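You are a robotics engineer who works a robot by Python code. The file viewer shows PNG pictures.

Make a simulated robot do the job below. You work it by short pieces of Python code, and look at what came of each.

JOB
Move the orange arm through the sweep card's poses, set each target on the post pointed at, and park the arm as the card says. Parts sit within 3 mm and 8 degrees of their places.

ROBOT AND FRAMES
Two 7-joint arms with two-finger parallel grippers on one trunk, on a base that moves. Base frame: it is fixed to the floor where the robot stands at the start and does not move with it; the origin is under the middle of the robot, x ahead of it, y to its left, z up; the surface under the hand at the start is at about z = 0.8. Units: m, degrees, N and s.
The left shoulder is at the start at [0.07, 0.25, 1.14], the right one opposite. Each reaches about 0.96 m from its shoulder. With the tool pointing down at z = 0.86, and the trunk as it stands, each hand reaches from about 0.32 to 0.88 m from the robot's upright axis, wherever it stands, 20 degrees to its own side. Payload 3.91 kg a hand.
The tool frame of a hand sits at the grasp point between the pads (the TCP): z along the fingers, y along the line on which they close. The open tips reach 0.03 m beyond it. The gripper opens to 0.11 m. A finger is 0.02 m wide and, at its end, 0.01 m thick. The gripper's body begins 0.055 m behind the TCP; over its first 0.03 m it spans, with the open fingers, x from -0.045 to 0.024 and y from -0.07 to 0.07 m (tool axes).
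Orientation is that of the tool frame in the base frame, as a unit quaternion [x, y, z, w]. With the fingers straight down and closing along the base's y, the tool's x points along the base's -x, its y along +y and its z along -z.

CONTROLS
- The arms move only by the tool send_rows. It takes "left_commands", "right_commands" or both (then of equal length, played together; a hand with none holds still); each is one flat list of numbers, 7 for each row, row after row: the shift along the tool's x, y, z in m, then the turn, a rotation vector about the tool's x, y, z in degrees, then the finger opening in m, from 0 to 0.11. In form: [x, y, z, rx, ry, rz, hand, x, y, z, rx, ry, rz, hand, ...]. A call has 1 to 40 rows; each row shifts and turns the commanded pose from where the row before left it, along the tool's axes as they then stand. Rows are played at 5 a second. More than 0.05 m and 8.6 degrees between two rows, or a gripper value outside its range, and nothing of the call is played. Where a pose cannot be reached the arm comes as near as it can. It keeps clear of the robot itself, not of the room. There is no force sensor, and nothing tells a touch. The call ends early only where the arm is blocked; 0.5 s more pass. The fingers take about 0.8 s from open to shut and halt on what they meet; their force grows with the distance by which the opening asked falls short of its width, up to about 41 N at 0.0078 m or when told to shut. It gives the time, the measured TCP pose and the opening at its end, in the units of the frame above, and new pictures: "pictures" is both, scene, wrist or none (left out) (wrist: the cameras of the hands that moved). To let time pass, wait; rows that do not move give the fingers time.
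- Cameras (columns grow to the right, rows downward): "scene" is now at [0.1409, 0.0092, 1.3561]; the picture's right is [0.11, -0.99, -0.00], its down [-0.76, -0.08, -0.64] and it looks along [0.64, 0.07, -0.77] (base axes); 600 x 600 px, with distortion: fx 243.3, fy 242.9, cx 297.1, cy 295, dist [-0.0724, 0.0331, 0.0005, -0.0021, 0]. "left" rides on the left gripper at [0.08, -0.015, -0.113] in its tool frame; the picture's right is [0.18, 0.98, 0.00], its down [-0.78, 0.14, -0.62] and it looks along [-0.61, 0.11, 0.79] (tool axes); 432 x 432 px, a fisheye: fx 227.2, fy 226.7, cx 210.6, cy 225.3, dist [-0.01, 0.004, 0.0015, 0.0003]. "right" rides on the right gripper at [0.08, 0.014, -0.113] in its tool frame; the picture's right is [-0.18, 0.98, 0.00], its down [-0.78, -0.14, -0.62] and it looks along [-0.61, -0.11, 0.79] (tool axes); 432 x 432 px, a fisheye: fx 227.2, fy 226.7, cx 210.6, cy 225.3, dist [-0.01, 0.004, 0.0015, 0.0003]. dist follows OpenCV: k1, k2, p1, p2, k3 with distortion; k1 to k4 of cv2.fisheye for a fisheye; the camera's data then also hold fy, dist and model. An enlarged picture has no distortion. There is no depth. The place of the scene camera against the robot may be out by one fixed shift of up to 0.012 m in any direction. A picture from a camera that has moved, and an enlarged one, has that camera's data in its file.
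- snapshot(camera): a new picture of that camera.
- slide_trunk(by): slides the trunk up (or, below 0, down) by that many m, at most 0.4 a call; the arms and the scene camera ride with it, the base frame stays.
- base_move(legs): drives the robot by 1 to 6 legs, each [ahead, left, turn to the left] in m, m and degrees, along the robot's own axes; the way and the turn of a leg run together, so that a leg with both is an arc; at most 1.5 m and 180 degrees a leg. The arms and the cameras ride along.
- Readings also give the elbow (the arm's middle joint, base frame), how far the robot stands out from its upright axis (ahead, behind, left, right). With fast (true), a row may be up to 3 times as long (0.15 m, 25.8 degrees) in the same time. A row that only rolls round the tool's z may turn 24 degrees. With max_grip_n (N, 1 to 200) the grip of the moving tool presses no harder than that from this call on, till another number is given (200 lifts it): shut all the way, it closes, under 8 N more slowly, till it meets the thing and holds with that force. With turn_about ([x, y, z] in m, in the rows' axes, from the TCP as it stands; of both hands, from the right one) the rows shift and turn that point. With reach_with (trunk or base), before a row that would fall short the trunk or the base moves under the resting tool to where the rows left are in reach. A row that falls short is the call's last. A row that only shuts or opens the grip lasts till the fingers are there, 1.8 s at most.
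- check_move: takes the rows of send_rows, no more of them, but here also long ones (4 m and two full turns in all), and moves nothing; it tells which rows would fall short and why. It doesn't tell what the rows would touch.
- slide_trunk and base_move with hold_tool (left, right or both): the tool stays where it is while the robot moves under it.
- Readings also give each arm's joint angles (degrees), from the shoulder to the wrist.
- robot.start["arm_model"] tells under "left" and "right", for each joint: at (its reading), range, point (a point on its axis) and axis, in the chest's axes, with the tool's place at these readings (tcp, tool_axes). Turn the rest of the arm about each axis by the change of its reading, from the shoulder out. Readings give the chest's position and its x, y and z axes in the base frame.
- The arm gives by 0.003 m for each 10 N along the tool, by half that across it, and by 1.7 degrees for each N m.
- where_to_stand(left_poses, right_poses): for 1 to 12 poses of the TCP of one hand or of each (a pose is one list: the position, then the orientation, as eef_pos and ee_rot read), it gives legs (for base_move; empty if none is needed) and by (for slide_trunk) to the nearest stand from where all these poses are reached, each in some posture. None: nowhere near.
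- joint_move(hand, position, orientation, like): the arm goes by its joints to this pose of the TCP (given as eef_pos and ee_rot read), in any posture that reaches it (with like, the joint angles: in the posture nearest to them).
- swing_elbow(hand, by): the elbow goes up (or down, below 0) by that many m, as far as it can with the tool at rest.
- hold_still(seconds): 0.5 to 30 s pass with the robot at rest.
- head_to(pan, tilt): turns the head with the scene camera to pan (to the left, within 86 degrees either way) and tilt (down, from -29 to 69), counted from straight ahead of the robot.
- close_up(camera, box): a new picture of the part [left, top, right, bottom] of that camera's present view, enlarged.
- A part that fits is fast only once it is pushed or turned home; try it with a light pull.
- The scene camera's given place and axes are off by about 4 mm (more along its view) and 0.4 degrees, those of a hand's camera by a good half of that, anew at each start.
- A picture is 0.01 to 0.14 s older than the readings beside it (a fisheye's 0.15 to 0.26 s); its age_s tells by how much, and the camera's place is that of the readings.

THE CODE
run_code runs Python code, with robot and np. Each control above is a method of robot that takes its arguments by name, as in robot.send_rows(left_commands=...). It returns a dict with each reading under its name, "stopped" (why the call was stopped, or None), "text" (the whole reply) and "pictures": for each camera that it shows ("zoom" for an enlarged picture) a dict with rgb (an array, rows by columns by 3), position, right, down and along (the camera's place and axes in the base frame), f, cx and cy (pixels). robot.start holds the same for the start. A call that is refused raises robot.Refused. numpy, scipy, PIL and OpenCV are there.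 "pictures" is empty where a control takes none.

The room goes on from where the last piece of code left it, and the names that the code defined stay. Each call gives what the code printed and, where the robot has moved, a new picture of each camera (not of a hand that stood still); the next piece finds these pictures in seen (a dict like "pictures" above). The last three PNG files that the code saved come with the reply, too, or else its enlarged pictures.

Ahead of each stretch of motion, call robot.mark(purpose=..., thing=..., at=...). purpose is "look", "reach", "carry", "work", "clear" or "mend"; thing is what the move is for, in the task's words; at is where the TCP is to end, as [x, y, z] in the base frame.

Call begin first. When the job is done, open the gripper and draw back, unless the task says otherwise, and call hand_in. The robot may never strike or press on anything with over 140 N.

Request:
begin()

```text
The code runs in /workdir/runs/start0.
time_s: 0.0
left_eef_pos: [0.6276, 0.257, 1.1655]
left_ee_rot: [-0.001, 1.0, 0.0, -0.001]
left_width: 0.11
left_joint angles: [99.5, 39.9, -71.1, 85.3, -84.3, 115.3, -132.0]
left_elbow: [0.3826, 0.4927, 1.1997]
right_eef_pos: [0.5816, -0.2502, 1.1326]
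right_ee_rot: [0.0, 1.0, 0.0, -0.001]
right_width: 0.1102
right_joint angles: [93.3, 43.7, -66.3, 97.3, -84.1, 115.3, -124.6]
right_elbow: [0.3741, -0.5133, 1.1622]
trunk travel left (down, up): [-0.575, 0.365]
robot x, y, heading: [0.001, -0.0022, -0.1]
stands out: [0.685, 0.29, 0.575, 0.597]
chest position: [0.0056, 0.0006, 1.1393]
chest axes: [[1.0, 0.0, -0.0043], [0.0, 1.0, 0.0], [0.0043, 0.0, 1.0]]
head pan, tilt: [6.2, 50.0]
at 0 s; pictures: scene, right, left
```

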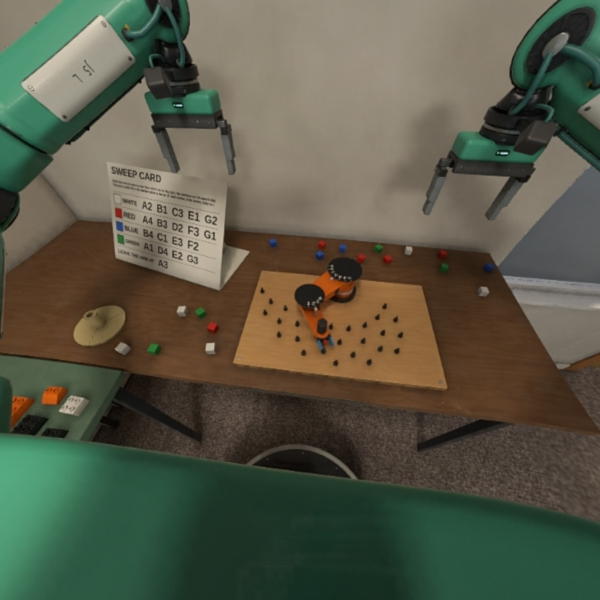

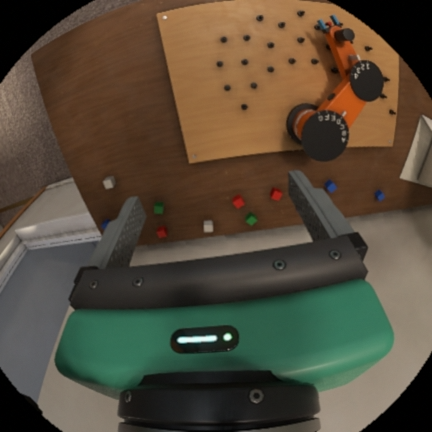

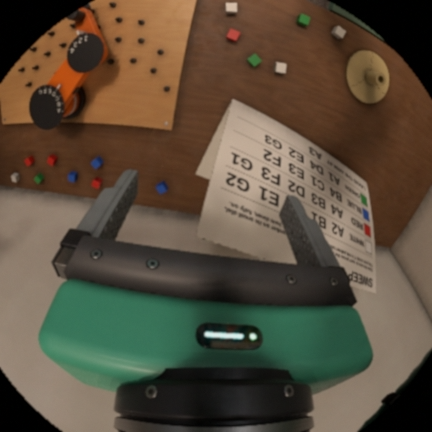

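```python
from PIL import Image
def sv(p,name):
    Image.fromarray(p['rgb']).save(name)
r=robot.close_up(camera='scene', box=[95,150,255,310]); sv(r['pictures']['zoom'],'card.png'); print({k:v for k,v in r['pictures']['zoom'].items() if k!='rgb'}, r['pictures']['zoom']['rgb'].shape)
r=robot.close_up(camera='scene', box=[280,245,390,355]); sv(r['pictures']['zoom'],'arm.png')
r=robot.close_up(camera='scene', box=[225,200,455,430]); sv(r['pictures']['zoom'],'board.png')
print(r['text'])
print({k:v for k,v in robot.start.items() if k not in('pictures',)})
```

```text
{'position': array([0.1409, 0.0092, 1.3561]), 'right': array([ 1.083e-01, -9.941e-01, -5.000e-04]), 'down': array([-0.7641, -0.0829, -0.6398]), 'along': array([ 0.6359,  0.0697, -0.7686]), 'f': 874.0, 'cx': 751.3, 'cy': 543.2, 'age_s': 0.015} (600, 600, 3)
2.51 times; it has an f, cx and cy of its own
{'stopped': None, 'text': 'time_s: 0.0\nleft_eef_pos: [0.6276, 0.257, 1.1655]\nleft_ee_rot: [-0.001, 1.0, 0.0, -0.001]\nleft_width: 0.11\nleft_joint angles: [99.5, 39.9, -71.1, 85.3, -84.3, 115.3, -132.0]\nleft_elbow: [0.3826, 0.4927, 1.1997]\nright_eef_pos: [0.5816, -0.2502, 1.1326]\nright_ee_rot: [0.0, 1.0, 0.0, -0.001]\nright_width: 0.1102\nright_joint angles: [93.3, 43.7, -66.3, 97.3, -84.1, 115.3, -124.6]\nright_elbow: [0.3741, -0.5133, 1.1622]\ntrunk travel left (down, up): [-0.575, 0.365]\nrobot x, y, heading: [0.001, -0.0022, -0.1]\nstands out: [0.685, 0.29, 0.575, 0.597]\nchest position: [0.0056, 0.0006, 1.1393]\nchest axes: [[1.0, 0.0, -0.0043], [0.0, 1.0, 0.0], [0.0043, 0.0, 1.0]]\nhead pan, tilt: [6.2, 50.0]', 'time_s': 0.0, 'left_eef_pos': [0.6276, 0.257, 1.1655], 'left_ee_rot': [-0.001, 1.0, 0.0, -0.001], 'left_width': 0.11, 'left_joint angles': [99.5, 39.9, -71.1, 85.3, -84.3, 115.3, -132.0], 'left_elbow':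 [0.3826, 0.4927, 1.1997], 'right_eef_pos': [0.5816, -0.2502, 1.1326], 'right_ee_rot': [0.0, 1.0, 0.0, -0.001], 'right_width': 0.1102, 'right_joint angles': [93.3, 43.7, -66.3, 97.3, -84.1, 115.3, -124.6], 'right_elbow': [0.3741, -0.5133, 1.1622], 'trunk travel left (down, up)': [-0.575, 0.365], 'robot x, y, heading': [0.001, -0.0022, -0.1], 'stands out': [0.685, 0.29, 0.575, 0.597], 'chest position': [0.0056, 0.0006, 1.1393], 'chest axes': [[1.0, 0.0, -0.0043], [0.0, 1.0, 0.0], [0.0043, 0.0, 1.0]], 'head pan, tilt': [6.2, 50.0], 'arm_model': {'left': {'at': [99.49, 39.86, -71.06, 85.33, -84.33, 115.28, -131.98], 'range': [[-66.0, 170.0], [-23.0, 147.0], [-147.0, 147.0], [2.0, 144.0], [-164.0, 164.0], [-115.0, 115.0], [-172.0, 172.0]], 'point': [[0.0651, 0.1744, 0.0006], [0.0651, 0.25, 0.0006], [0.1559, 0.327, 0.0162], [0.3786, 0.4919, 0.0609], [0.4641, 0.4264, 0.1139], [0.6157, 0.2574, 0.2225], [0.6161, 0.2574, 0.1675]], 'axis': [[0.0, -1.0, 0.0], [-0.169, 0.0, 0.9856], [-0.7565, -0.641, -0.1297], [0.3649, -0.2492, -0.8971], [-0.6024, 0.6714, -0.4316], [0.7424, 0.6699, 0.0058], [-0.0077, -0.0001, 1.0]], 'slides': [False, False, False, False, False, False, False], 'tcp': [0.6171, 0.2574, 0.0325], 'tool_axes': [[-1.0, -0.0013, -0.0077], [-0.0013, 1.0, 0.0001], [0.0077, 0.0001, -1.0]]}, 'right': {'at': [93.27, 43.66, -66.32, 97.27, -84.05, 115.25, -124.58], 'range': [[-66.0, 170.0], [-23.0, 147.0], [-147.0, 147.0], [2.0, 144.0], [-164.0, 164.0], [-115.0, 115.0], [-172.0, 172.0]], 'point': [[0.0651, -0.1744, 0.0006], [0.0651, -0.25, 0.0006], [0.1518, -0.3328, 0.006], [0.3661, -0.5128, 0.0272], [0.4423, -0.4367, 0.0801], [0.5707, -0.2493, 0.1884], [0.5711, -0.2493, 0.1334]], 'axis': [[0.0, -1.0, 0.0], [0.0614, 0.0, -0.9981], [0.7221, -0.6903, 0.0444], [-0.3329, -0.2905, 0.8971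], [0.5101, 0.7447, 0.4304], [-0.8233, 0.5675, -0.0063], [0.0075, -0.0001, -1.0]], 'slides': [False, False, False, False, False, False, False], 'tcp': [0.5721, -0.2493, -0.0016], 'tool_axes': [[-1.0, 0.0, -0.0075], [0.0, 1.0, -0.0001], [0.0075, -0.0001, -1.0]]}}}
at 0 s; pictures: card.png, arm.png, board.png
```

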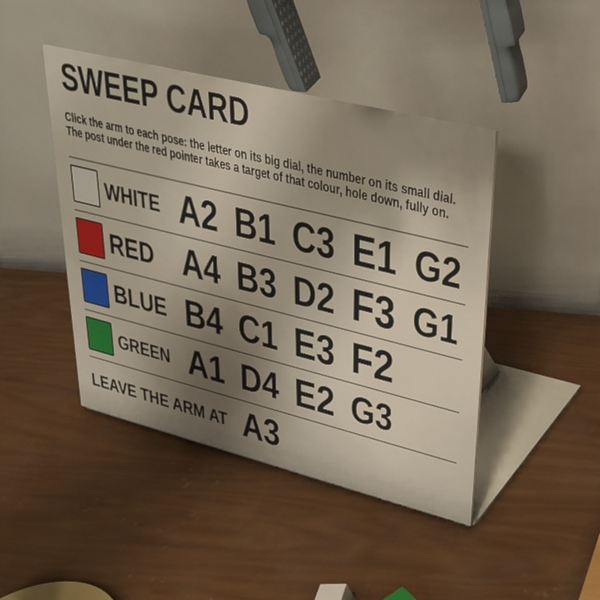

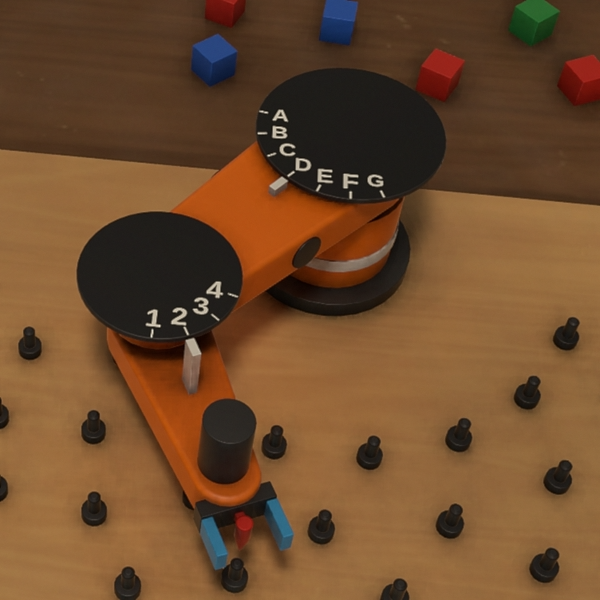

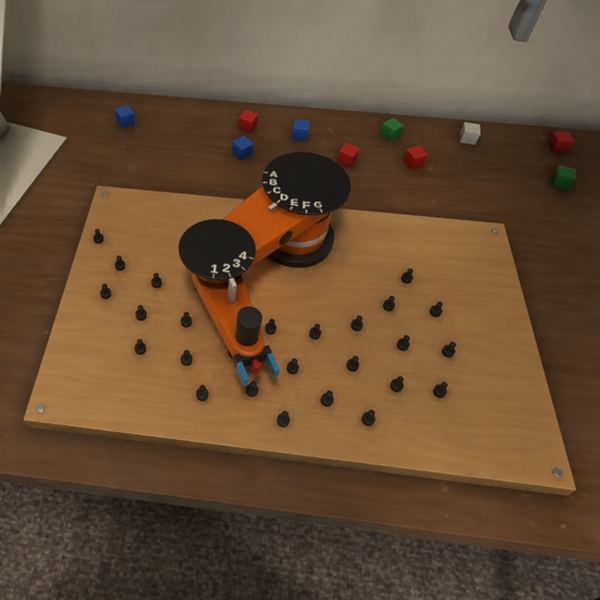

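```python
import cv2, pickle
from scipy.spatial.transform import Rotation as Rot
Z={}
def zoom(cam,box,name=None):
    p=robot.close_up(camera=cam, box=[int(b) for b in box])['pictures']['zoom']
    if name: Z[name]=p; sv(p,name+'.png')
    return p
zoom('scene',[260,200,360,300],'s_back1')
zoom('scene',[350,200,450,300],'s_back2')
zoom('scene',[420,220,520,320],'s_back3')
for k in Z: print(k,Z[k]['f'],Z[k]['cx'],Z[k]['cy'])
for c in ['scene','left','right']:
    print(c,{k:v for k,v in robot.start['pictures'][c].items() if k!='rgb'})
```

```text
s_back1 1434.3 221.5 570.2
s_back2 1384.0 -302.5 565.8
s_back3 1349.6 -696.1 445.9
scene {'position': array([0.1409, 0.0092, 1.3561]), 'right': array([ 1.083e-01, -9.941e-01, -5.000e-04]), 'down': array([-0.7641, -0.0829, -0.6398]), 'along': array([ 0.6359,  0.0697, -0.7686]), 'f': 243.3, 'cx': 297.1, 'cy': 295.0, 'fy': 242.9, 'dist': array([-0.0724,  0.0331,  0.0005, -0.0021,  0.    ]), 'model': 'radial', 'age_s': 0.015}
left {'position': array([0.5484, 0.2431, 1.281 ]), 'right': array([-1.791e-01,  9.839e-01,  5.000e-04]), 'down': array([0.7761, 0.141 , 0.6146]), 'along': array([ 0.6046,  0.1105, -0.7888]), 'f': 227.2, 'cx': 210.6, 'cy': 225.3, 'fy': 226.7, 'dist': array([-0.01  ,  0.004 ,  0.0015,  0.0003]), 'model': 'fisheye', 'age_s': 0.177}
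right {'position': array([ 0.5018, -0.2344,  1.2461]), 'right': array([ 1.776e-01,  9.841e-01, -3.000e-04]), 'down': array([ 0.7767, -0.14  ,  0.614 ]), 'along': array([ 0.6042, -0.1093, -0.7892]), 'f': 227.2, 'cx': 210.6, 'cy': 225.3, 'fy': 226.7, 'dist': array([-0.01  ,  0.004 ,  0.0015,  0.0003]), 'model': 'fisheye', 'age_s': 0.244}
at 0 s; pictures: s_back1.png, s_back2.png, s_back3.png
```

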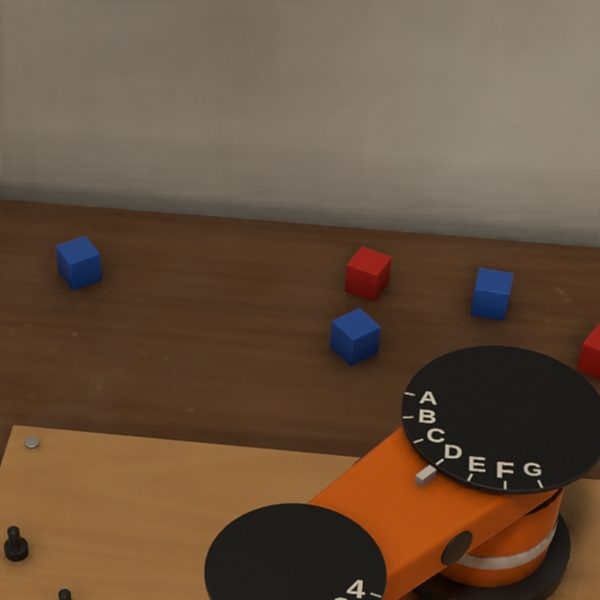

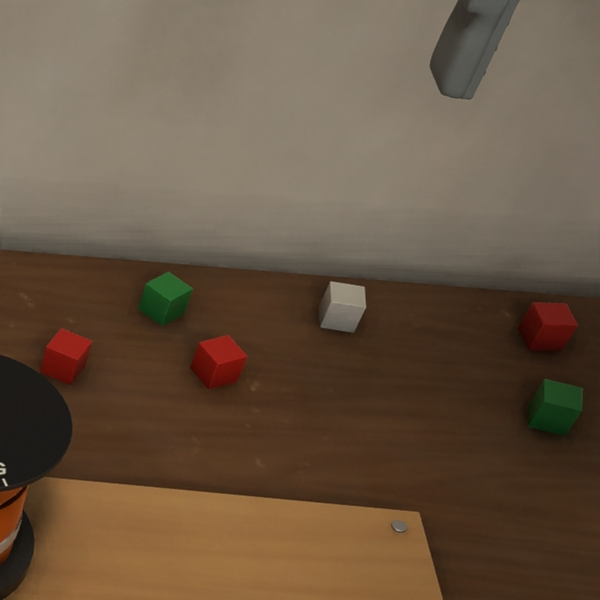

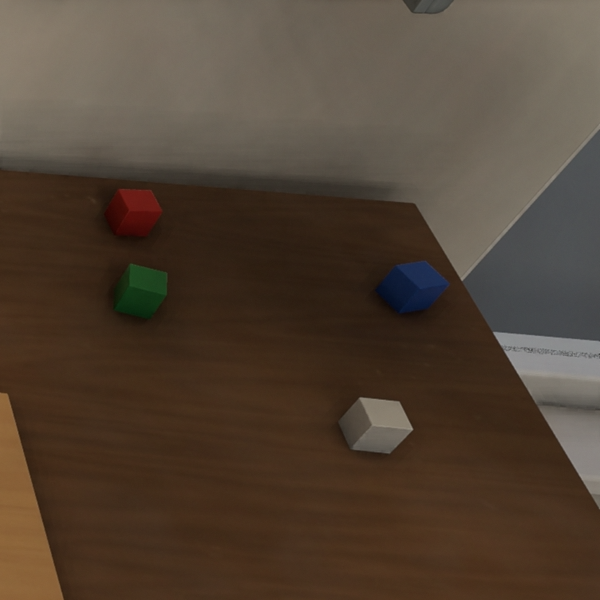

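```python
zoom('scene',[110,270,230,390],'s_left')
zoom('right',[275,5,405,165],'r_arm')
zoom('left',[10,0,140,135],'l_arm')
for k in Z: print(k,{a:b for a,b in Z[k].items() if a!='rgb'},Z[k]['rgb'].shape)
```

```text
s_back1 {'position': array([0.1409, 0.0092, 1.3561]), 'right': array([ 1.083e-01, -9.941e-01, -5.000e-04]), 'down': array([-0.7641, -0.0829, -0.6398]), 'along': array([ 0.6359,  0.0697, -0.7686]), 'f': 1434.3, 'cx': 221.5, 'cy': 570.2, 'age_s': 0.015} (600, 600, 3)
s_back2 {'position': array([0.1409, 0.0092, 1.3561]), 'right': array([ 1.083e-01, -9.941e-01, -5.000e-04]), 'down': array([-0.7641, -0.0829, -0.6398]), 'along': array([ 0.6359,  0.0697, -0.7686]), 'f': 1384.0, 'cx': -302.5, 'cy': 565.8, 'age_s': 0.015} (600, 600, 3)
s_back3 {'position': array([0.1409, 0.0092, 1.3561]), 'right': array([ 1.083e-01, -9.941e-01, -5.000e-04]), 'down': array([-0.7641, -0.0829, -0.6398]), 'along': array([ 0.6359,  0.0697, -0.7686]), 'f': 1349.6, 'cx': -696.1, 'cy': 445.9, 'age_s': 0.015} (600, 600, 3)
s_left {'position': array([0.1409, 0.0092, 1.3561]), 'right': array([ 1.083e-01, -9.941e-01, -5.000e-04]), 'down': array([-0.7641, -0.0829, -0.6398]), 'along': array([ 0.6359,  0.0697, -0.7686]), 'f': 1161.2, 'cx': 921.4, 'cy': 127.2, 'age_s': 0.015} (600, 600, 3)
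r_arm {'position': array([ 0.5018, -0.2344,  1.2461]), 'right': array([ 1.776e-01,  9.841e-01, -3.000e-04]), 'down': array([ 0.7767, -0.14  ,  0.614 ]), 'along': array([ 0.6042, -0.1093, -0.7892]), 'f': 231.8, 'cx': -65.3, 'cy': 496.9, 'age_s': 0.244} (432, 432, 3)
l_arm {'position': array([0.5484, 0.2431, 1.281 ]), 'right': array([-1.791e-01,  9.839e-01,  5.000e-04]), 'down': array([0.7761, 0.141 , 0.6146]), 'along': array([ 0.6046,  0.1105, -0.7888]), 'f': 239.6, 'cx': 513.5, 'cy': 513.5, 'age_s': 0.177} (432, 432, 3)
at 0 s; pictures: s_left.png, r_arm.png, l_arm.png
```

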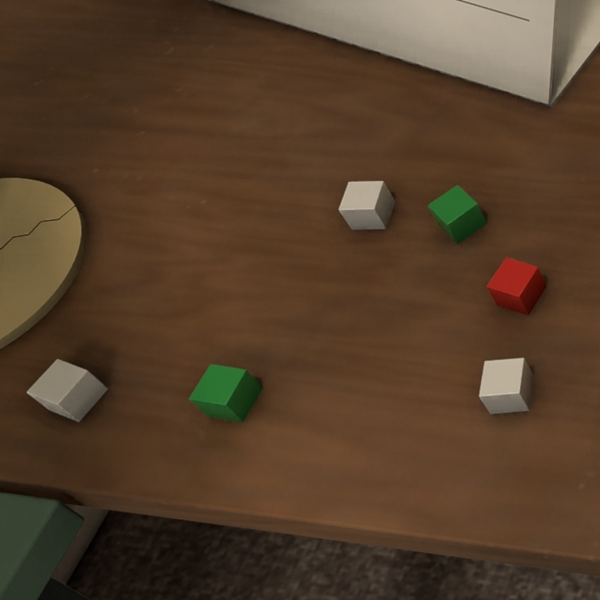

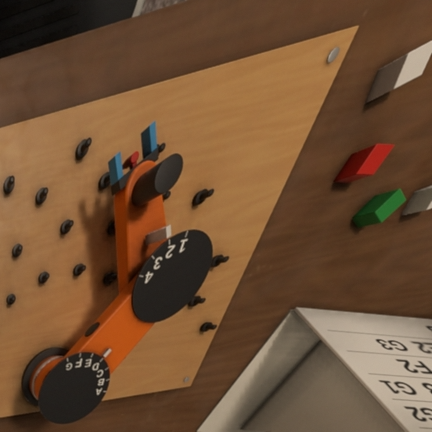

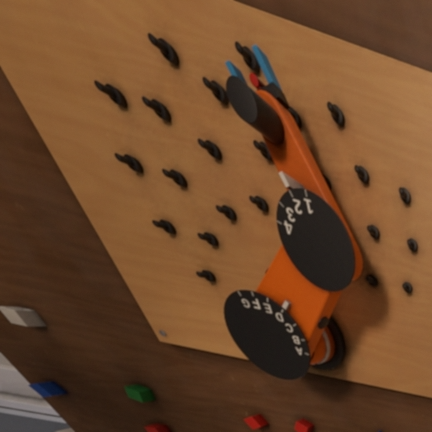

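```python
def camR(p): 
    M=np.array([p['right'],p['down'],p['along']],float)
    u,s,vt=np.linalg.svd(M); return u@vt   # world->cam
def proj(p,X):
    X=np.asarray(X,float); sh=X.shape[:-1]; X=X.reshape(-1,3)
    c=(X-np.asarray(p['position']))@camR(p).T
    f=p['f']; fy=p.get('fy',f); m=p.get('model')
    if m=='fisheye':
        r=np.hypot(c[:,0],c[:,1]); th=np.arctan2(r,c[:,2]); k=p['dist']
        td=th*(1+k[0]*th**2+k[1]*th**4+k[2]*th**6+k[3]*th**8)
        s=td/np.maximum(r,1e-12); x=c[:,0]*s; y=c[:,1]*s
    else:
        z=np.where(c[:,2]>1e-4,c[:,2],1e-4)
        x=c[:,0]/z; y=c[:,1]/z
        if m=='radial':
            k1,k2,p1,p2,k3=p['dist']; r2=x*x+y*y; d=1+k1*r2+k2*r2**2+k3*r2**3
            x,y=x*d+2*p1*x*y+p2*(r2+2*x*x), y*d+p1*(r2+2*y*y)+2*p2*x*y
    return np.stack([f*x+p['cx'],fy*y+p['cy']],-1).reshape(*sh,2)
def ray(p,uv):
    uv=np.asarray(uv,float).reshape(-1,2); f=p['f']; fy=p.get('fy',f); m=p.get('model')
    x=(uv[:,0]-p['cx'])/f; y=(uv[:,1]-p['cy'])/fy
    if m=='fisheye':
        td=np.hypot(x,y); th=td.copy(); k=p['dist']
        for _ in range(20): th=td/(1+k[0]*th**2+k[1]*th**4+k[2]*th**6+k[3]*th**8)
        s=np.sin(th)/np.maximum(td,1e-12); d=np.stack([x*s,y*s,np.cos(th)],-1)
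    else:
        if m=='radial':
            q=cv2.undistortPoints(np.stack([x,y],-1).reshape(-1,1,2),np.eye(3),np.array(p['dist'])).reshape(-1,2); x,y=q[:,0],q[:,1]
        d=np.stack([x,y,np.ones_like(x)],-1); d/=np.linalg.norm(d,axis=1)[:,None]
    return d@camR(p)
def onz(p,uv,z):
    d=ray(p,uv); o=np.asarray(p['position']); t=(z-o[2])/d[:,2]; X=o+d*t[:,None]
    return X[0] if len(X)==1 else X
def tri(obs):
    A=np.zeros((3,3)); b=np.zeros(3); L=[]
    for p,uv in obs:
        d=ray(p,uv)[0]; o=np.asarray(p['position']); P=np.eye(3)-np.outer(d,d); A+=P; b+=P@o; L.append((P,o))
    X=np.linalg.solve(A,b); return X,[round(1000*np.linalg.norm(P@(X-o)),2) for P,o in L]
def ortho(ps,z,x0,x1,y0,y1,res):
    # top-down picture: up = +x, left = +y
    xs=np.arange(x1,x0,-res); ys=np.arange(y1,y0,-res)
    G=np.stack(np.meshgrid(xs,ys,indexing='ij'),-1); G=np.concatenate([G,np.full(G.shape[:2]+(1,),z)],-1)
    out=np.zeros(G.shape[:2]+(3,),np.uint8)
    for p in (ps if isinstance(ps,list) else [ps]):
        uv=proj(p,G).astype(np.float32); h,w=p['rgb'].shape[:2]
        ok=(uv[...,0]>=0)&(uv[...,0]<=w-1)&(uv[...,1]>=0)&(uv[...,1]<=h-1)
        im=cv2.remap(np.ascontiguousarray(p['rgb']),uv[...,0],uv[...,1],cv2.INTER_CUBIC)
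        out[ok]=im[ok]
    return out
def virt(p,target,f,size=600,up=(1,0,0)):
    # re-aimed pinhole view of picture(s) p
    ps=p if isinstance(p,list) else [p]
    o=np.asarray(ps[0]['position']); a=np.asarray(target,float)-o; a/=np.linalg.norm(a)
    r=np.cross(a,up); r/=np.linalg.norm(r); d=np.cross(a,r)
    q=dict(position=o,right=r,down=d,along=a,f=f,cx=(size-1)/2,cy=(size-1)/2)
    u,v=np.meshgrid(np.arange(size),np.arange(size))
    X=o+ray(q,np.stack([u,v],-1)).reshape(size,size,3)
    out=np.zeros((size,size,3),np.uint8)
    for pp in ps:
        uv=proj(pp,X).astype(np.float32); h,w=pp['rgb'].shape[:2]
        ok=(uv[...,0]>=0)&(uv[...,0]<=w-1)&(uv[...,1]>=0)&(uv[...,1]<=h-1)
        im=cv2.remap(np.ascontiguousarray(pp['rgb']),uv[...,0],uv[...,1],cv2.INTER_CUBIC); out[ok]=im[ok]
    q['rgb']=out; return q
S0=robot.start['pictures']
import time
t=time.time()
def tiles(cam,x0,y0,x1,y1,s,step):
    out=[]
    for y in range(y0,y1,step):
        for x in range(x0,x1,step):
            n=600 if cam=='scene' else 432
            xx=min(x,n-s); yy=min(y,n-s)
            out.append(zoom(cam,[xx,yy,xx+s,yy+s]))
    return out
T0={}
T0['scene']=tiles('scene',100,220,500,400,100,80)
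T0['right']=tiles('right',90,0,410,250,72,56)
T0['left']=tiles('left',0,0,350,210,72,56)
print(time.time()-t,[len(v) for v in T0.values()])
for c in T0:
    Image.fromarray(ortho([S0[c]]+T0[c],0.81,0.38,0.88,-0.5,0.45,0.0008)).save('o_'+c+'.png')
```

```text
83.84343457221985 [15, 30, 28]
at 0 s; pictures: o_scene.png, o_right.png, o_left.png
```

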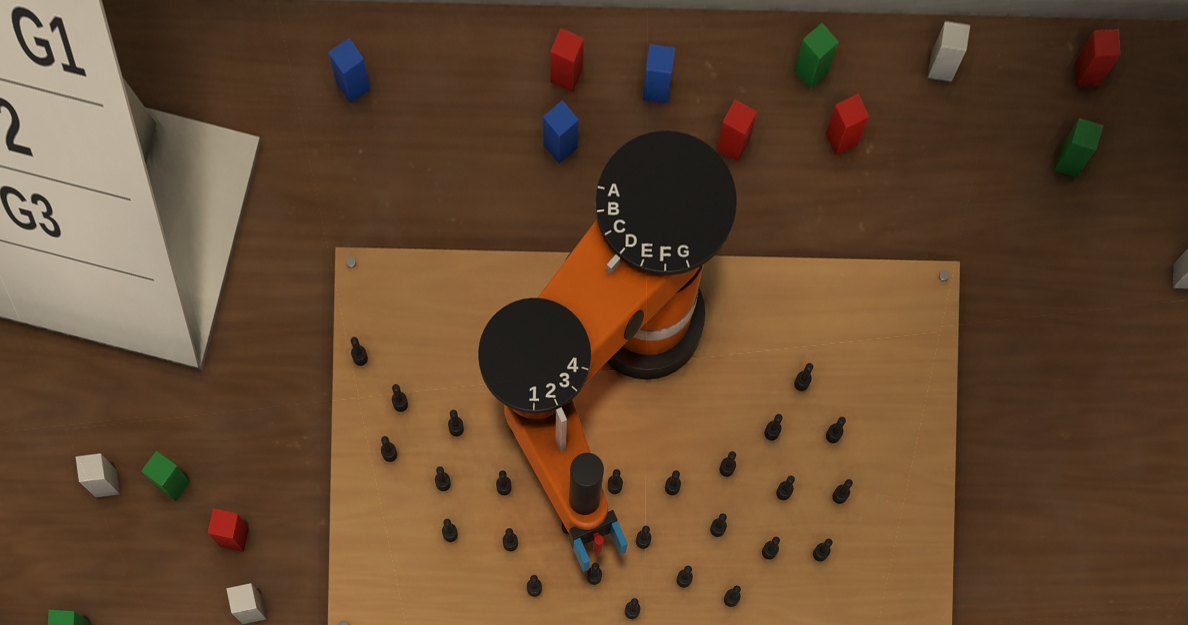

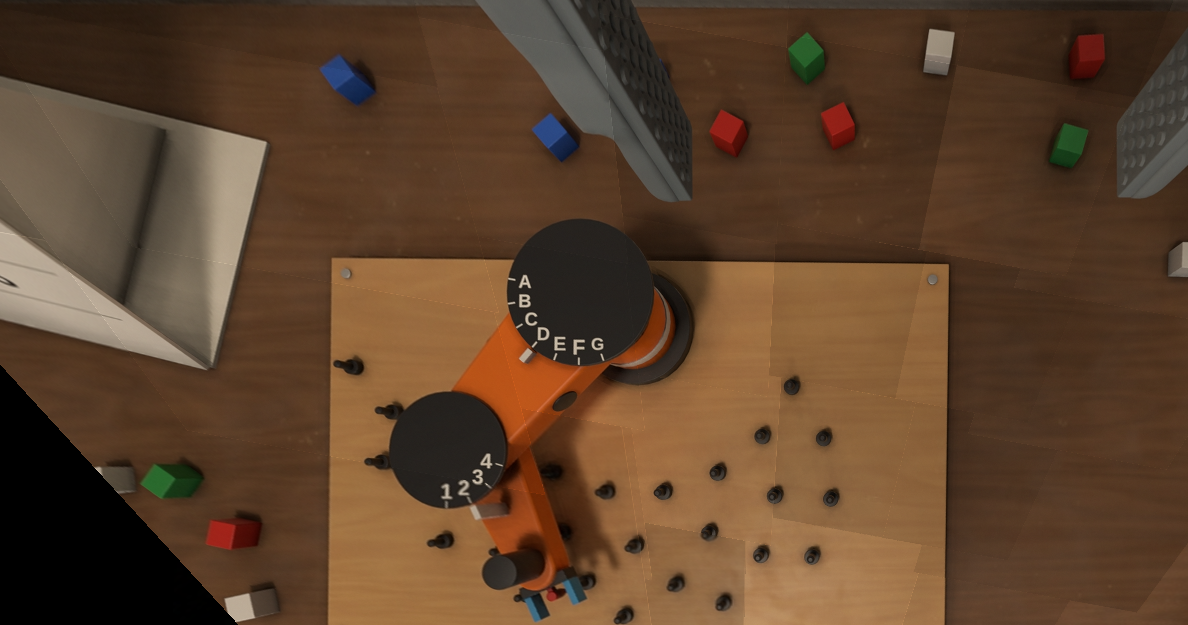

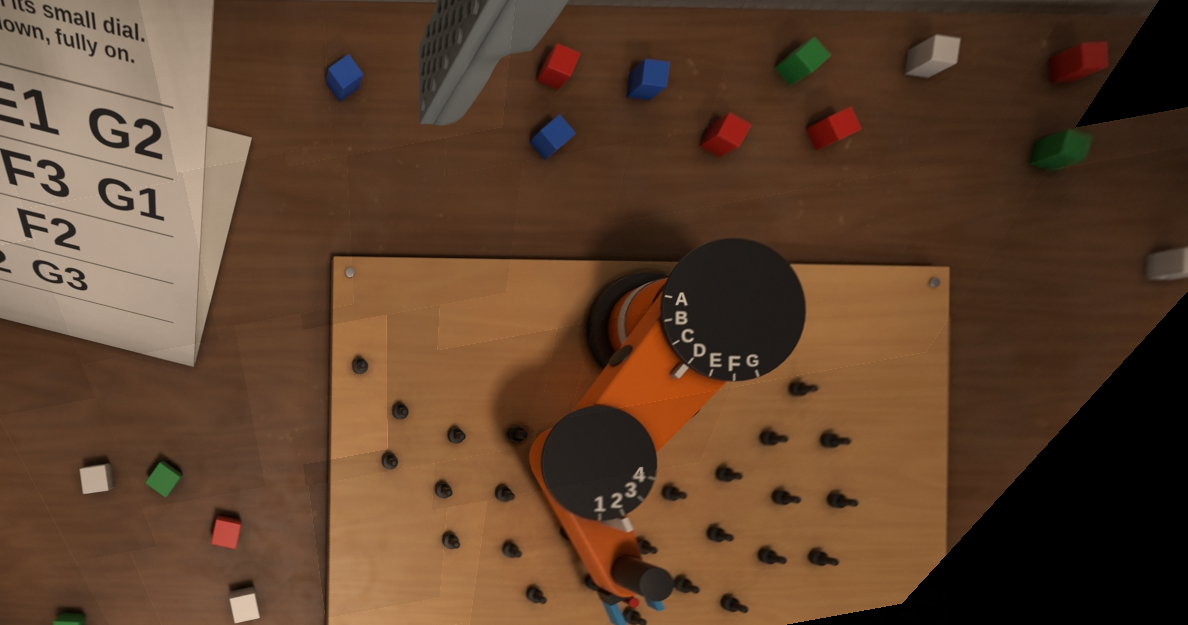

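```python
def otri(pts):
    A=np.zeros((3,3)); b=np.zeros(3); L=[]
    for c,(u,v) in pts.items():
        X=np.array([0.88-v*0.0008,0.45-u*0.0008,0.81]); o=S0[c]['position']; d=X-o; d/=np.linalg.norm(d)
        P=np.eye(3)-np.outer(d,d); A+=P; b+=P@o; L.append((P,o))
    X=np.linalg.solve(A,b); return X.round(4),[round(1000*np.linalg.norm(P@(X-o)),1) for P,o in L]
F={'screwBL':[(350.5,262),(345.5,272.5),(350,272)],'screwBR':[(943.5,276),(932,279.5),(934,282.5)],
'bigdial':[(666,201.5),(580.5,292),(733.5,309.5)],'smalldial':[(535,354.5),(448.5,450),(599,463)],
'knob':[(586.5,470),(498.5,571.5),(656,583)],'cardcorner':[(259,137),(268,142),(251,137)],'ptrtop':[(598,539),(552,596),(634,602)]}
for k,v in F.items():
    print(k,otri(dict(zip(['scene','right','left'],v))),otri(dict(zip(['right','left'],v[1:]))))
for c in T0:
    q=virt([S0[c]]+T0[c],[0.47,0.0,0.86],2400 if c=='scene' else 1900,800); Z['v_'+c]=q; sv(q,'v_'+c+'.png')
```

```text
screwBL (array([0.6614, 0.169 , 0.8162]), [np.float64(2.7), np.float64(1.7), np.float64(2.0)]) (array([0.6612, 0.1706, 0.8133]), [np.float64(0.4), np.float64(0.4)])
screwBR (array([ 0.6544, -0.2976,  0.8133]), [np.float64(4.7), np.float64(2.6), np.float64(2.8)]) (array([ 0.6545, -0.2951,  0.8123]), [np.float64(1.0), np.float64(1.0)])
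bigdial (array([ 0.6157, -0.0635,  0.9051]), [np.float64(3.5), np.float64(1.4), np.float64(2.6)]) (array([ 0.6156, -0.0615,  0.9033]), [np.float64(0.1), np.float64(0.1)])
smalldial (array([0.5172, 0.0218, 0.9025]), [np.float64(2.5), np.float64(1.1), np.float64(2.1)]) (array([0.5166, 0.0233, 0.9008]), [np.float64(0.4), np.float64(0.4)])
knob (array([ 0.4404, -0.0123,  0.9051]), [np.float64(2.0), np.float64(1.1), np.float64(1.4)]) (array([ 0.4403, -0.0109,  0.9047]), [np.float64(0.4), np.float64(0.4)])
cardcorner (array([0.7745, 0.247 , 0.8021]), [np.float64(3.7), np.float64(3.0), np.float64(2.4)]) (array([0.7752, 0.2495, 0.7974]), [np.float64(1.0), np.float64(1.0)])
ptrtop (array([ 0.4163, -0.0231,  0.866 ]), [np.float64(1.6), np.float64(0.5), np.float64(1.4)]) (array([ 0.4158, -0.0222,  0.8649]), [np.float64(0.1), np.float64(0.1)])
at 0 s; pictures: v_scene.png, v_right.png, v_left.png
```

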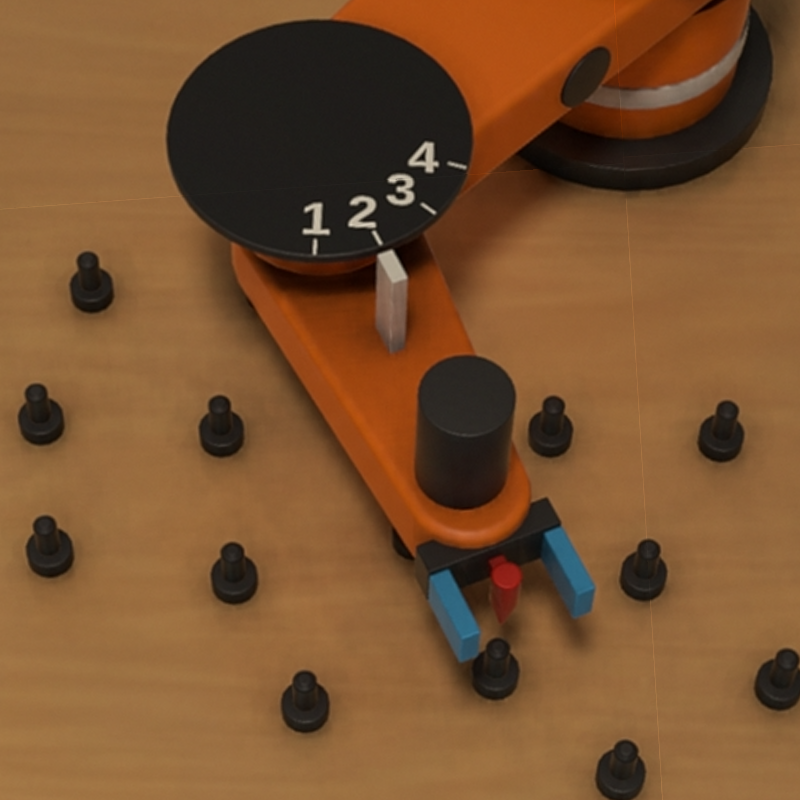

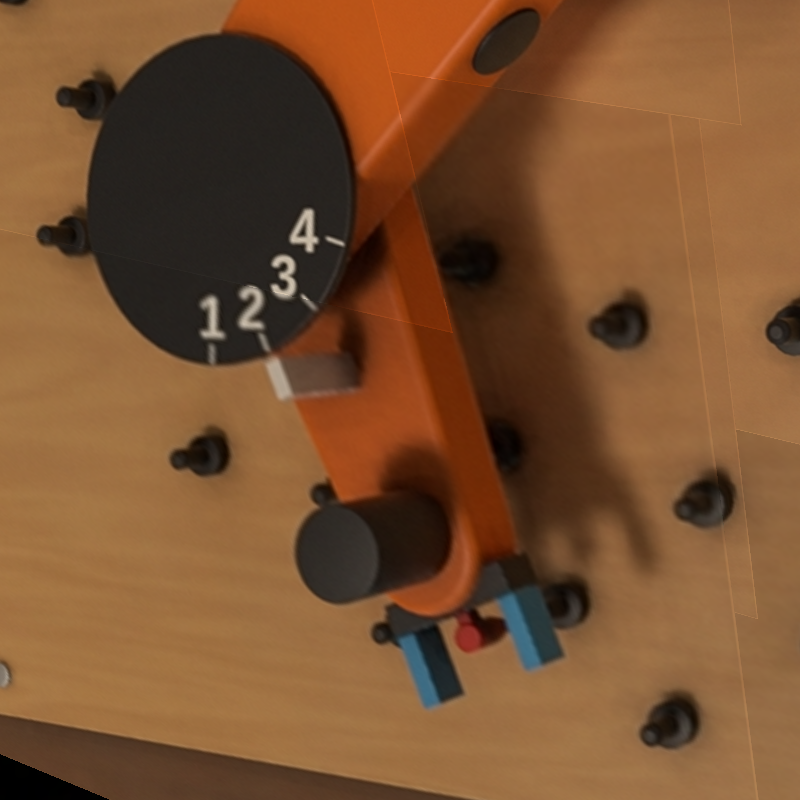

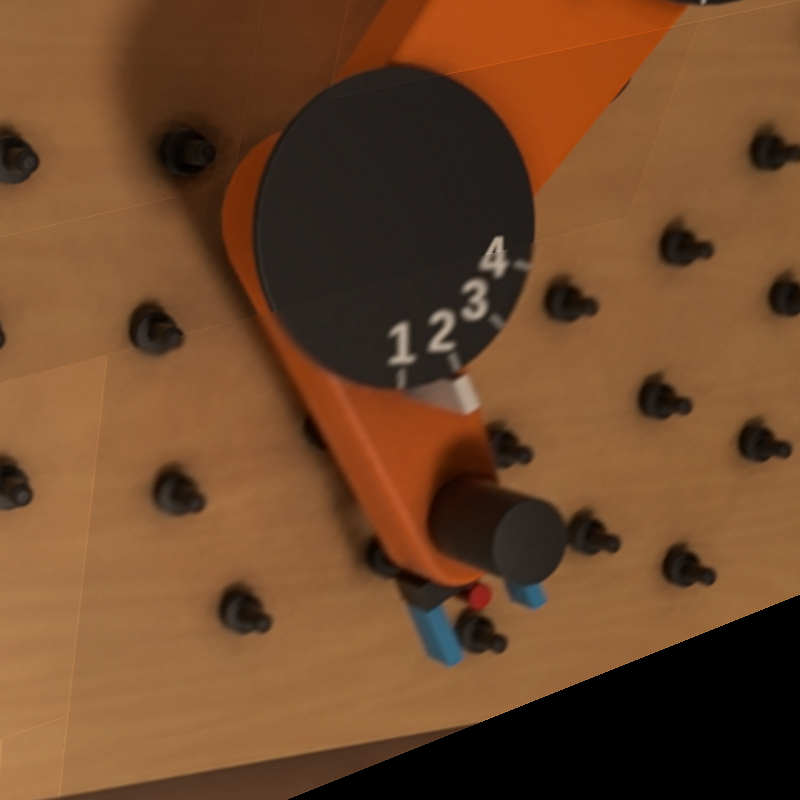

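```python
ims=[]
for c,f in (('scene',6000),('right',5000),('left',5000)):
    ims.append(virt(T0[c],[0.483,-0.178,0.82],f,400,up=(0,0,1))['rgb'])
Image.fromarray(np.hstack(ims)).save('a.png')
zoom('scene',[400,60,600,260],'s_rgrip')
zoom('scene',[430,150,600,400],'s_wall')
```

```text
at 0 s; pictures: a.png, s_rgrip.png, s_wall.png
```

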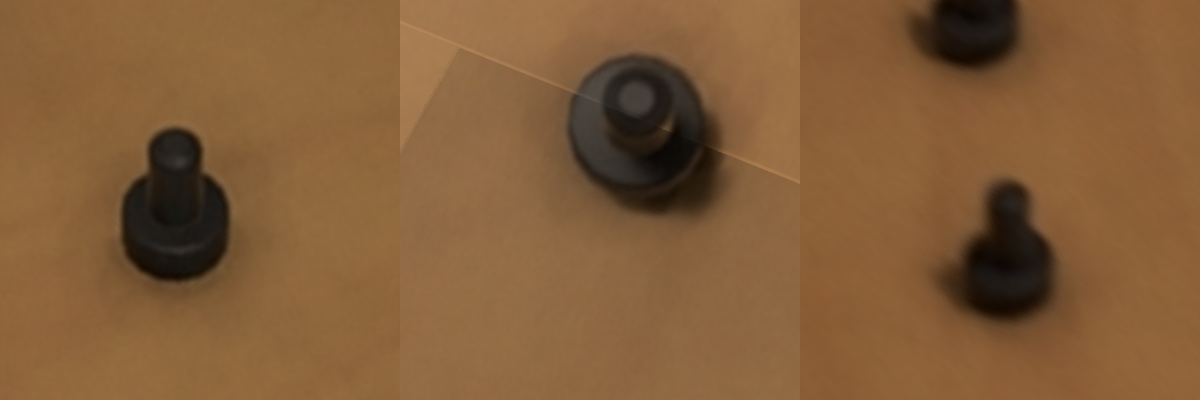

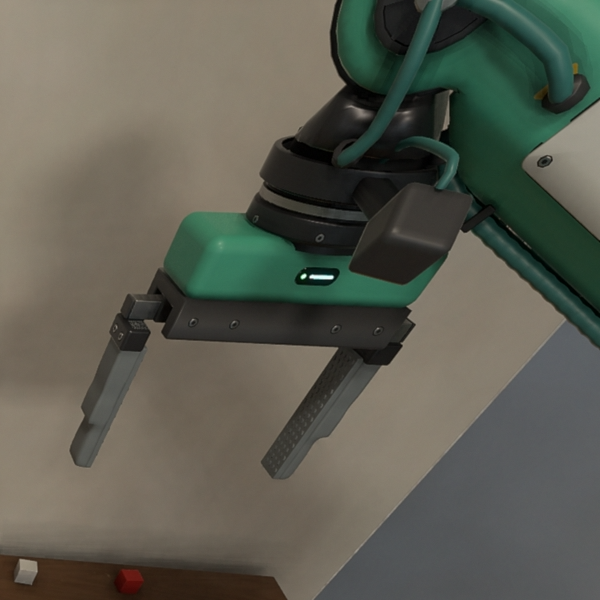

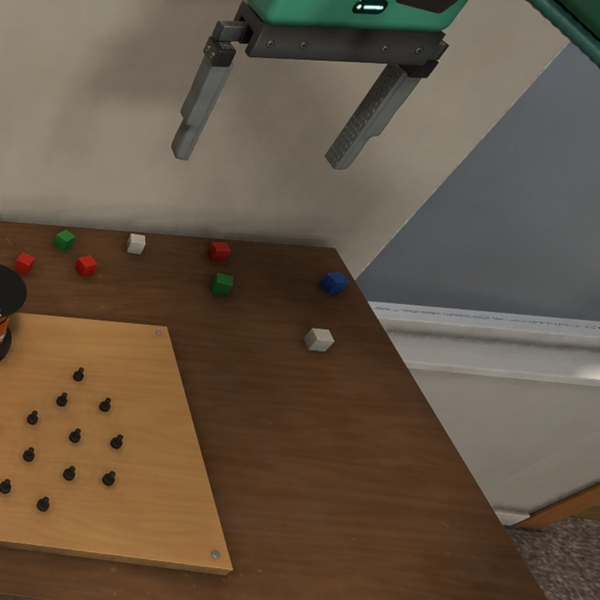

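```python
from scipy.optimize import least_squares
from scipy.ndimage import gaussian_filter1d
DELTA={'scene':np.zeros(6),'left':np.zeros(6),'right':np.zeros(6)}
class View:
    def __init__(s,cam,raw,tiles=(),rd=None,name=''):
        s.cam=cam; s.raw=raw; s.tiles=list(tiles); s.name=name
        p=raw if raw is not None else tiles[0]
        s.o=np.array(p['position'],float); s.R=camR(p); s.rd=rd; s.extra=np.zeros(6); s.E={}
    def pose(s,d=None,e=None):
        d=(DELTA[s.cam] if d is None else d)+(s.extra if e is None else e)
        return s.o+s.R.T@d[3:], Rot.from_rotvec(d[:3]).as_matrix()@s.R
    def cp(s,p):
        o,R=s.pose(); q=dict(p); q['position']=o; q['right'],q['down'],q['along']=R; return q
    def pics(s): return [s.cp(p) for p in ([s.raw] if s.raw is not None else [])+s.tiles]
    def best(s,X,rad=0.012):
        X=np.asarray(X,float); b=None; bs=-1
        C=X+rad*np.array([[1,0,0],[-1,0,0],[0,1,0],[0,-1,0],[0,0,1],[0,0,-1],[0,0,0]])
        for p in s.pics():
            if (X-p['position'])@p['along']<0.01: continue
            uv=proj(p,C); h,w=p['rgb'].shape[:2]
            mg=min(uv.min(),w-1-uv[:,0].max(),h-1-uv[:,1].max())
            if mg<0: continue
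            if p.get('model')=='fisheye' and np.hypot(*(uv-[p['cx'],p['cy']]).T).max()>240: continue
            sc=np.linalg.norm(uv[0]-uv[1])+np.linalg.norm(uv[2]-uv[3]); sc=sc*(1+min(mg,60)/200)
            if sc>bs: bs=sc;b=p
        return b
def samp(p,X):
    uv=proj(p,X).astype(np.float32); sh=uv.shape[:-1]; uv=uv.reshape(sh[0],-1,2)
    im=cv2.remap(np.ascontiguousarray(p['rgb']).astype(np.float32),uv[...,0],uv[...,1],cv2.INTER_CUBIC,borderMode=cv2.BORDER_REPLICATE)
    return im.reshape(*sh,3)
def unit(v): v=np.asarray(v,float); return v/np.linalg.norm(v,axis=-1,keepdims=True)
# post shape: rd, hd, rp, hp(cyl top), rt, ht
PS=np.array([0.006,0.005,0.003,0.0155,0.0016,0.017])
def post_pts(c,o,sh):
    # returns (kind weights A (n,6) for radius, B (n,6) for height, angle, tangent)
    az=np.arctan2(*(o-c)[1::-1]); L=[]
    def add(ir,wz,a,vert): 
        A=np.zeros(6);A[ir]=1; L.append((A,np.array(wz,float),a,vert))
    for a in np.radians(np.arange(-80,81,10)): add(0,[0]*6,az+a,0)
    for a in np.radians(np.arange(100,261,10)): add(0,[0,1,0,0,0,0],az+a,0)
    for sgn in(-1,1):
        for t in (0.3,0.7): add(0,[0,t,0,0,0,0],az+sgn*np.pi/2,1)
        for t in np.linspace(0.3,0.9,7): add(2,[0,1-t,0,t,0,0],az+sgn*np.pi/2,1)
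    for a in np.radians(np.arange(105,256,15)): add(2,[0,0,0,1,0,0],az+a,0)
    for a in np.radians(np.arange(150,211,15)): add(4,[0,0,0,0,0,1],az+a,0)
    A=np.array([l[0] for l in L]);B=np.array([l[1] for l in L]);a=np.array([l[2] for l in L]);v=np.array([l[3] for l in L])
    rad=np.stack([np.cos(a),np.sin(a),0*a],-1); T=np.where(v[:,None]>0,[0,0,1.],np.stack([-np.sin(a),np.cos(a),0*a],-1))
    P=c+rad*(A@sh)[:,None]+np.outer(B@sh,[0,0,1])
    vd=unit(P-o); m=unit(np.cross(vd,T)); m*=np.sign((m*rad).sum(1))[:,None]
    # keep silhouette only: ray through P+0.5mm*m must miss the post
    Q=P+0.0006*m; d=Q-o; keep=np.ones(len(P),bool)
    for z in np.linspace(0,sh[5],30):
        r=sh[0] if z<=sh[1] else (sh[2] if z<=sh[3] else sh[2]+(sh[4]-sh[2])*(z-sh[3])/(sh[5]-sh[3]))
        X=o+d*((c[2]+z-o[2])/d[:,2])[:,None]; keep&=np.hypot(*(X-c)[:,:2].T)>r+0.0003
    return dict(A=A[keep],B=B[keep],rad=rad[keep],T=T[keep],P=P[keep],m=m[keep])
def measure_post(V,c,search=0.002):
    p=V.best(c+[0,0,0.008],0.012+search/2)
    if p is None: return None
    o,R=V.pose(); g=post_pts(c,o,PS); P,m=g['P'],g['m']
    v=unit(c-o); e1=unit(np.cross(v,[0.01,0.02,1])); e2=np.cross(v,e1)
    px=0.001/np.linalg.norm(np.diff(proj(p,np.array([c,c+0.001*e1])),axis=0))
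    st=0.0001; n=int((search+0.0035)/st); ss=np.arange(-n,n+1)*st
    # patch in plane perpendicular to view
    N=int((search+0.018)/st); gx=np.arange(-N,N+1)*st; c0=c+[0,0,0.008]
    I=samp(p,c0+gx[None,:,None]*e1+gx[:,None,None]*e2); Rr=cv2.GaussianBlur(I[...,0],(0,0),max(1.5,0.4*px/st))
    def to2(X):
        d=X-o; t=((c0-o)@v)/(d@v); Y=o+d*t[...,None]-c0; return np.stack([Y@e1,Y@e2],-1)
    P2=to2(P); M2=unit(to2(P+0.0005*m)-P2)
    def at(im,xy): return cv2.remap(im,((xy[...,0]/st)+N).astype(np.float32),((xy[...,1]/st)+N).astype(np.float32),cv2.INTER_LINEAR,borderMode=cv2.BORDER_REPLICATE)
    sg=np.arange(-search,search+1e-9,0.0002); SH=np.stack(np.meshgrid(sg,sg),-1).reshape(-1,1,2); w=max(0.0006,px*0.8)
    sc=np.clip(at(Rr,P2+SH+w*M2)-at(Rr,P2+SH-w*M2),-40,50).mean(1); sh=SH[sc.argmax(),0]
    k=int(max(0.0009,px)/st); ss=np.arange(-k-3,k+4)*st
    prof=at(Rr,(P2+sh)[:,None]+ss[None,:,None]*M2[:,None]); G=np.gradient(prof,axis=1)[:,3:-3]
    Gp=np.clip(G-0.5*G.max(1,keepdims=True),0,None); s=(Gp*ss[3:-3]).sum(1)/np.maximum(Gp.sum(1),1e-6)
    E2=P2+sh+s[:,None]*M2; w2=max(0.0012,1.5*px)
    co=at(I,(E2+w2*M2)[None])[0]; ci=at(I,(E2-w2*M2)[None])[0]
    am=G.argmax(1)
    ok=(am>0)&(am<G.shape[1]-1)&(co[:,0]-ci[:,0]>25)&(ci[:,0]<0.62*co[:,0])&(co[:,1]>0.56*co[:,0])&(co[:,1]<0.82*co[:,0])&(co[:,2]<0.62*co[:,0])
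    if ok.mean()<0.7: return None
    Ew=c0+E2[:,:1]*e1+E2[:,1:]*e2; nn=unit(np.cross(Ew-o,g['T'])); nn*=np.sign((nn*m).sum(1))[:,None]
    return dict(A=g['A'][ok],B=g['B'][ok],rad=g['rad'][ok],n=(nn@R.T)[ok],px=px,sh=sh,frac=ok.mean(),dist=np.linalg.norm(c-o))
LET='ABCDEFG'; NAMES=[l+str(i) for l in LET for i in (1,2,3,4)]
# board model: bx,by,z,q1A(deg),L1,L2
BM=np.array([0.6156,-0.0615,0.812,79.2,0.13,0.11])
def qof(nm,bm=None):
    bm=BM if bm is None else bm
    return bm[3]+20*LET.index(nm[0]), 40+25*(int(nm[1])-1)
def dirv(a): a=np.radians(a); return np.array([np.cos(a),np.sin(a),0])
def postpos(nm,bm=None):
    bm=BM if bm is None else bm; q1,q2=qof(nm,bm)
    return bm[:3]+bm[4]*dirv(q1)+bm[5]*dirv(q1+q2)
VIEWS=[View(c,S0[c],T0[c],name='start_'+c) for c in ('scene','right','left')]
for V in VIEWS:
    for nm in NAMES:
        e=measure_post(V,postpos(nm),0.008)
        if e: V.E[nm]=e
    print(V.name,[(k,(1000*e['sh']).round(1).tolist()) for k,e in V.E.items()])
```

```text
start_scene [('A1', [2.4, -4.2]), ('A2', [2.2, -3.6]), ('A3', [2.4, -3.2]), ('B1', [1.6, -3.2]), ('B2', [2.0, -2.6]), ('B3', [2.8, -2.2]), ('C1', [1.8, -1.8]), ('C2', [2.0, -1.6]), ('C4', [3.8, -2.4]), ('D1', [2.4, -1.0]), ('D2', [3.2, -1.0]), ('D3', [4.0, -1.8]), ('D4', [4.2, -2.4]), ('E1', [3.4, -0.8]), ('E2', [3.8, -1.6]), ('E3', [4.4, -2.4]), ('E4', [4.8, -3.0]), ('F1', [4.4, -1.8]), ('F2', [5.0, -2.6]), ('F3', [5.2, -3.2]), ('F4', [5.0, -3.4]), ('G1', [5.4, -3.0]), ('G2', [5.6, -3.4]), ('G3', [5.4, -3.8]), ('G4', [5.2, -4.0])]
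start_right [('A1', [-0.8, -0.6]), ('A2', [-0.4, -0.8]), ('B1', [-1.2, -1.0]), ('C1', [-0.8, -0.6]), ('C4', [-0.6, -0.2]), ('D3', [-1.0, -0.2]), ('D4', [-0.6, -0.0]), ('E1', [-1.2, -0.2]), ('E2', [-0.6, -0.2]), ('E3', [-0.6, 0.2]), ('E4', [-0.4, 0.4]), ('F1', [-1.0, -0.0]), ('F4', [-0.0, 0.2]), ('G1', [-1.2, -0.4]), ('G2', [-0.6, 0.4]), ('G3', [0.6, 0.4]), ('G4', [0.6, -0.0])]
start_left [('A1', [-1.0, 0.6]), ('A2', [-0.2, 0.8]), ('A3', [-0.0, 0.6]), ('B1', [0.4, 0.8]), ('B2', [0.4, 0.6]), ('B3', [0.4, 0.2]), ('C1', [0.8, 0.2]), ('C2', [0.6, -0.0]), ('D1', [1.0, -0.6]), ('D4', [0.6, -0.6]), ('E2', [0.8, -1.0]), ('E3', [0.6, -0.8]), ('E4', [0.6, -0.8]), ('F1', [0.8, -1.0]), ('F2', [0.8, -0.8]), ('F3', [0.6, -0.6]), ('F4', [0.6, -0.6]), ('G1', [0.8, -0.8]), ('G2', [0.8, -0.8]), ('G3', [0.6, -0.6]), ('G4', [0.6, -0.8])]
at 0 s; pictures: none, as the robot has not moved
```

```python
POFF={n:np.zeros(2) for n in NAMES}
def PP(nm): return postpos(nm)+np.r_[POFF[nm],0]
EXTRA_RES=[]   # functions(delta dict, bm, views poses)-> residuals
def bundle(views,sig_off=0.0001,sig_ex=(0.0005,0.0002),verbose=True,fixshape=False):
    global BM,PS
    cams=['scene','left','right']
    pk=[]
    for V in views:
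        if not V.E: pk.append(None); continue
        es=list(V.E.items())
        pk.append(dict(idx=np.concatenate([[NAMES.index(k)]*len(e['n']) for k,e in es]).astype(int),
          **{f:np.concatenate([e[f] for k,e in es]) for f in('A','B','rad','n')},
          w=np.concatenate([[1/(0.00015+0.35*e['px'])]*len(e['n']) for k,e in es])))
    nv=len(views)
    x0=np.concatenate([BM,PS]+[DELTA[c] for c in cams]+[np.concatenate([POFF[n] for n in NAMES])]+[np.r_[V.extra,getattr(V,'bias',0)] for V in views])
    sc=np.concatenate([[1e-3,1e-3,1e-3,.2,1e-3,1e-3],[1e-3]*6,[3e-3]*3+[1e-3]*3,[3e-3]*3+[1e-3]*3,[3e-3]*3+[1e-3]*3,[1e-3]*56]+[[3e-3]*3+[1e-3]*4]*nv)
    def res(x):
        bm=x[:6]; sh=x[6:12]; D={c:x[12+6*i:18+6*i] for i,c in enumerate(cams)}; off=x[30:86].reshape(28,2); ex=x[86:].reshape(nv,7)
        C=np.array([postpos(n,bm) for n in NAMES]); C[:,:2]+=off; out=[]
        for V,k,e in zip(views,pk,ex):
            if k is not None:
                o,R=V.pose(D[V.cam],e[:6]); P=C[k['idx']]+k['rad']*(k['A']@sh)[:,None]; P[:,2]+=k['B']@sh
                r=((((P-o)@R.T)*k['n']).sum(1)+e[6])*k['w']
                out.append(r/np.sqrt(1+(r/1.5)**2)**0.5)
            else: out.append(np.zeros(0))
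        pri=[D['scene'][:3]/0.007,D['scene'][3:]/0.008,D['left'][:3]/0.004,D['left'][3:]/0.002,D['right'][:3]/0.004,D['right'][3:]/0.002,
             off.ravel()/sig_off,(ex[:,:3]/sig_ex[0]).ravel(),(ex[:,3:6]/sig_ex[1]).ravel(),ex[:,6]/0.0002,(sh-[0.006,0.005,0.003,0.0155,0.0016,0.017])/0.001]
        for f in EXTRA_RES: pri.append(f(D,bm))
        return out,np.concatenate(pri)
    def fl(x): o,p=res(x); return np.concatenate(o+[p])
    x=x0.copy()
    for it in range(4):
        r0=fl(x); J=np.empty((len(r0),len(x)))
        for i in range(len(x)):
            xx=x.copy(); xx[i]+=1e-3*sc[i]; J[:,i]=(fl(xx)-r0)/1e-3
        H=J.T@J; dx=-np.linalg.solve(H+1e-9*np.eye(len(x)),J.T@r0); x=x+dx*sc
        if np.abs(dx).max()<0.01: break
    sd=np.sqrt(np.diag(np.linalg.inv(H+1e-9*np.eye(len(x)))))*sc
    BM=x[:6].copy(); PS=x[6:12].copy()
    for i,c in enumerate(cams): DELTA[c]=x[12+6*i:18+6*i].copy()
    for i,n in enumerate(NAMES): POFF[n]=x[30+2*i:32+2*i].copy()
    for V,e in zip(views,x[86:].reshape(nv,7)): V.extra=e[:6].copy(); V.bias=e[6]
    if verbose:
        np.set_printoptions(suppress=True,linewidth=200)
        print('BM',BM.round(5),'sd',sd[:6].round(5)); print('PS',(1000*PS).round(2))
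        for i,c in enumerate(cams): print(c,np.degrees(DELTA[c][:3]).round(3),(1000*DELTA[c][3:]).round(2),'sd',np.degrees(sd[12+6*i:15+6*i]).round(2),(1000*sd[15+6*i:18+6*i]).round(2))
        o,_=res(x)
        for V,r,k in zip(views,o,pk):
            if k is not None: print('  ',V.name,len(V.E),'rms mm',round(1000*np.sqrt(np.mean((r/k['w'])**2)),3),np.degrees(V.extra[:3]).round(2),(1000*V.extra[3:]).round(2),round(1000*V.bias,2))
        print('max off',(1000*np.abs(x[30:86]).max()).round(2))
def remeasure(views,search=0.001):
    for V in views:
        V.E={}
        for nm in NAMES:
            if nm in getattr(V,'skip',()): continue
            e=measure_post(V,PP(nm),search)
            if e: V.E[nm]=e
bundle(VIEWS,verbose=False); remeasure(VIEWS); bundle(VIEWS,sig_off=0.001)
print({n:(1000*POFF[n]).round(1).tolist() for n in NAMES})
```

```text
BM [ 0.61584 -0.05976  0.81985 79.2092   0.12911  0.1091 ] sd [0.00159 0.00151 0.00295 0.20282 0.00088 0.00073]
PS [ 5.72  5.07  2.74 16.15  2.67 16.28]
scene [0.11  0.043 0.349] [-3.23 -3.52  9.66] sd [0.18 0.17 0.14] [2.29 2.66 2.33]
left [0.085 0.139 0.211] [-0.27 -0.41 -0.31] sd [0.05 0.09 0.11] [1.9  1.53 1.48]
right [-0.178 -0.145 -0.308] [1.93 1.59 0.65] sd [0.07 0.09 0.11] [1.92 1.49 1.48]
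   start_scene 6 rms mm 0.083 [0. 0. 0.] [-0.   -0.    0.01] 0.05
   start_right 18 rms mm 0.115 [-0. -0. -0.] [0.02 0.02 0.01] 0.09
   start_left 22 rms mm 0.133 [0. 0. 0.] [-0. -0. -0.] -0.01
max off 0.24
{'A1': [0.1, -0.0], 'A2': [0.0, -0.1], 'A3': [-0.0, -0.0], 'A4': [0.0, 0.0], 'B1': [0.0, 0.0], 'B2': [0.0, -0.1], 'B3': [-0.0, -0.1], 'B4': [0.0, 0.0], 'C1': [0.1, -0.0], 'C2': [0.0, -0.0], 'C3': [0.0, 0.0], 'C4': [0.1, 0.0], 'D1': [0.0, -0.0], 'D2': [-0.0, -0.0], 'D3': [-0.1, -0.2], 'D4': [0.0, -0.0], 'E1': [0.0, -0.0], 'E2': [-0.0, -0.0], 'E3': [0.0, -0.0], 'E4': [0.0, 0.0], 'F1': [-0.0, 0.1], 'F2': [-0.0, 0.0], 'F3': [-0.0, 0.1], 'F4': [0.0, 0.1], 'G1': [-0.1, 0.1], 'G2': [-0.1, 0.1], 'G3': [-0.0, 0.1], 'G4': [-0.0, 0.1]}
at 0 s; pictures: none, as the robot has not moved
```

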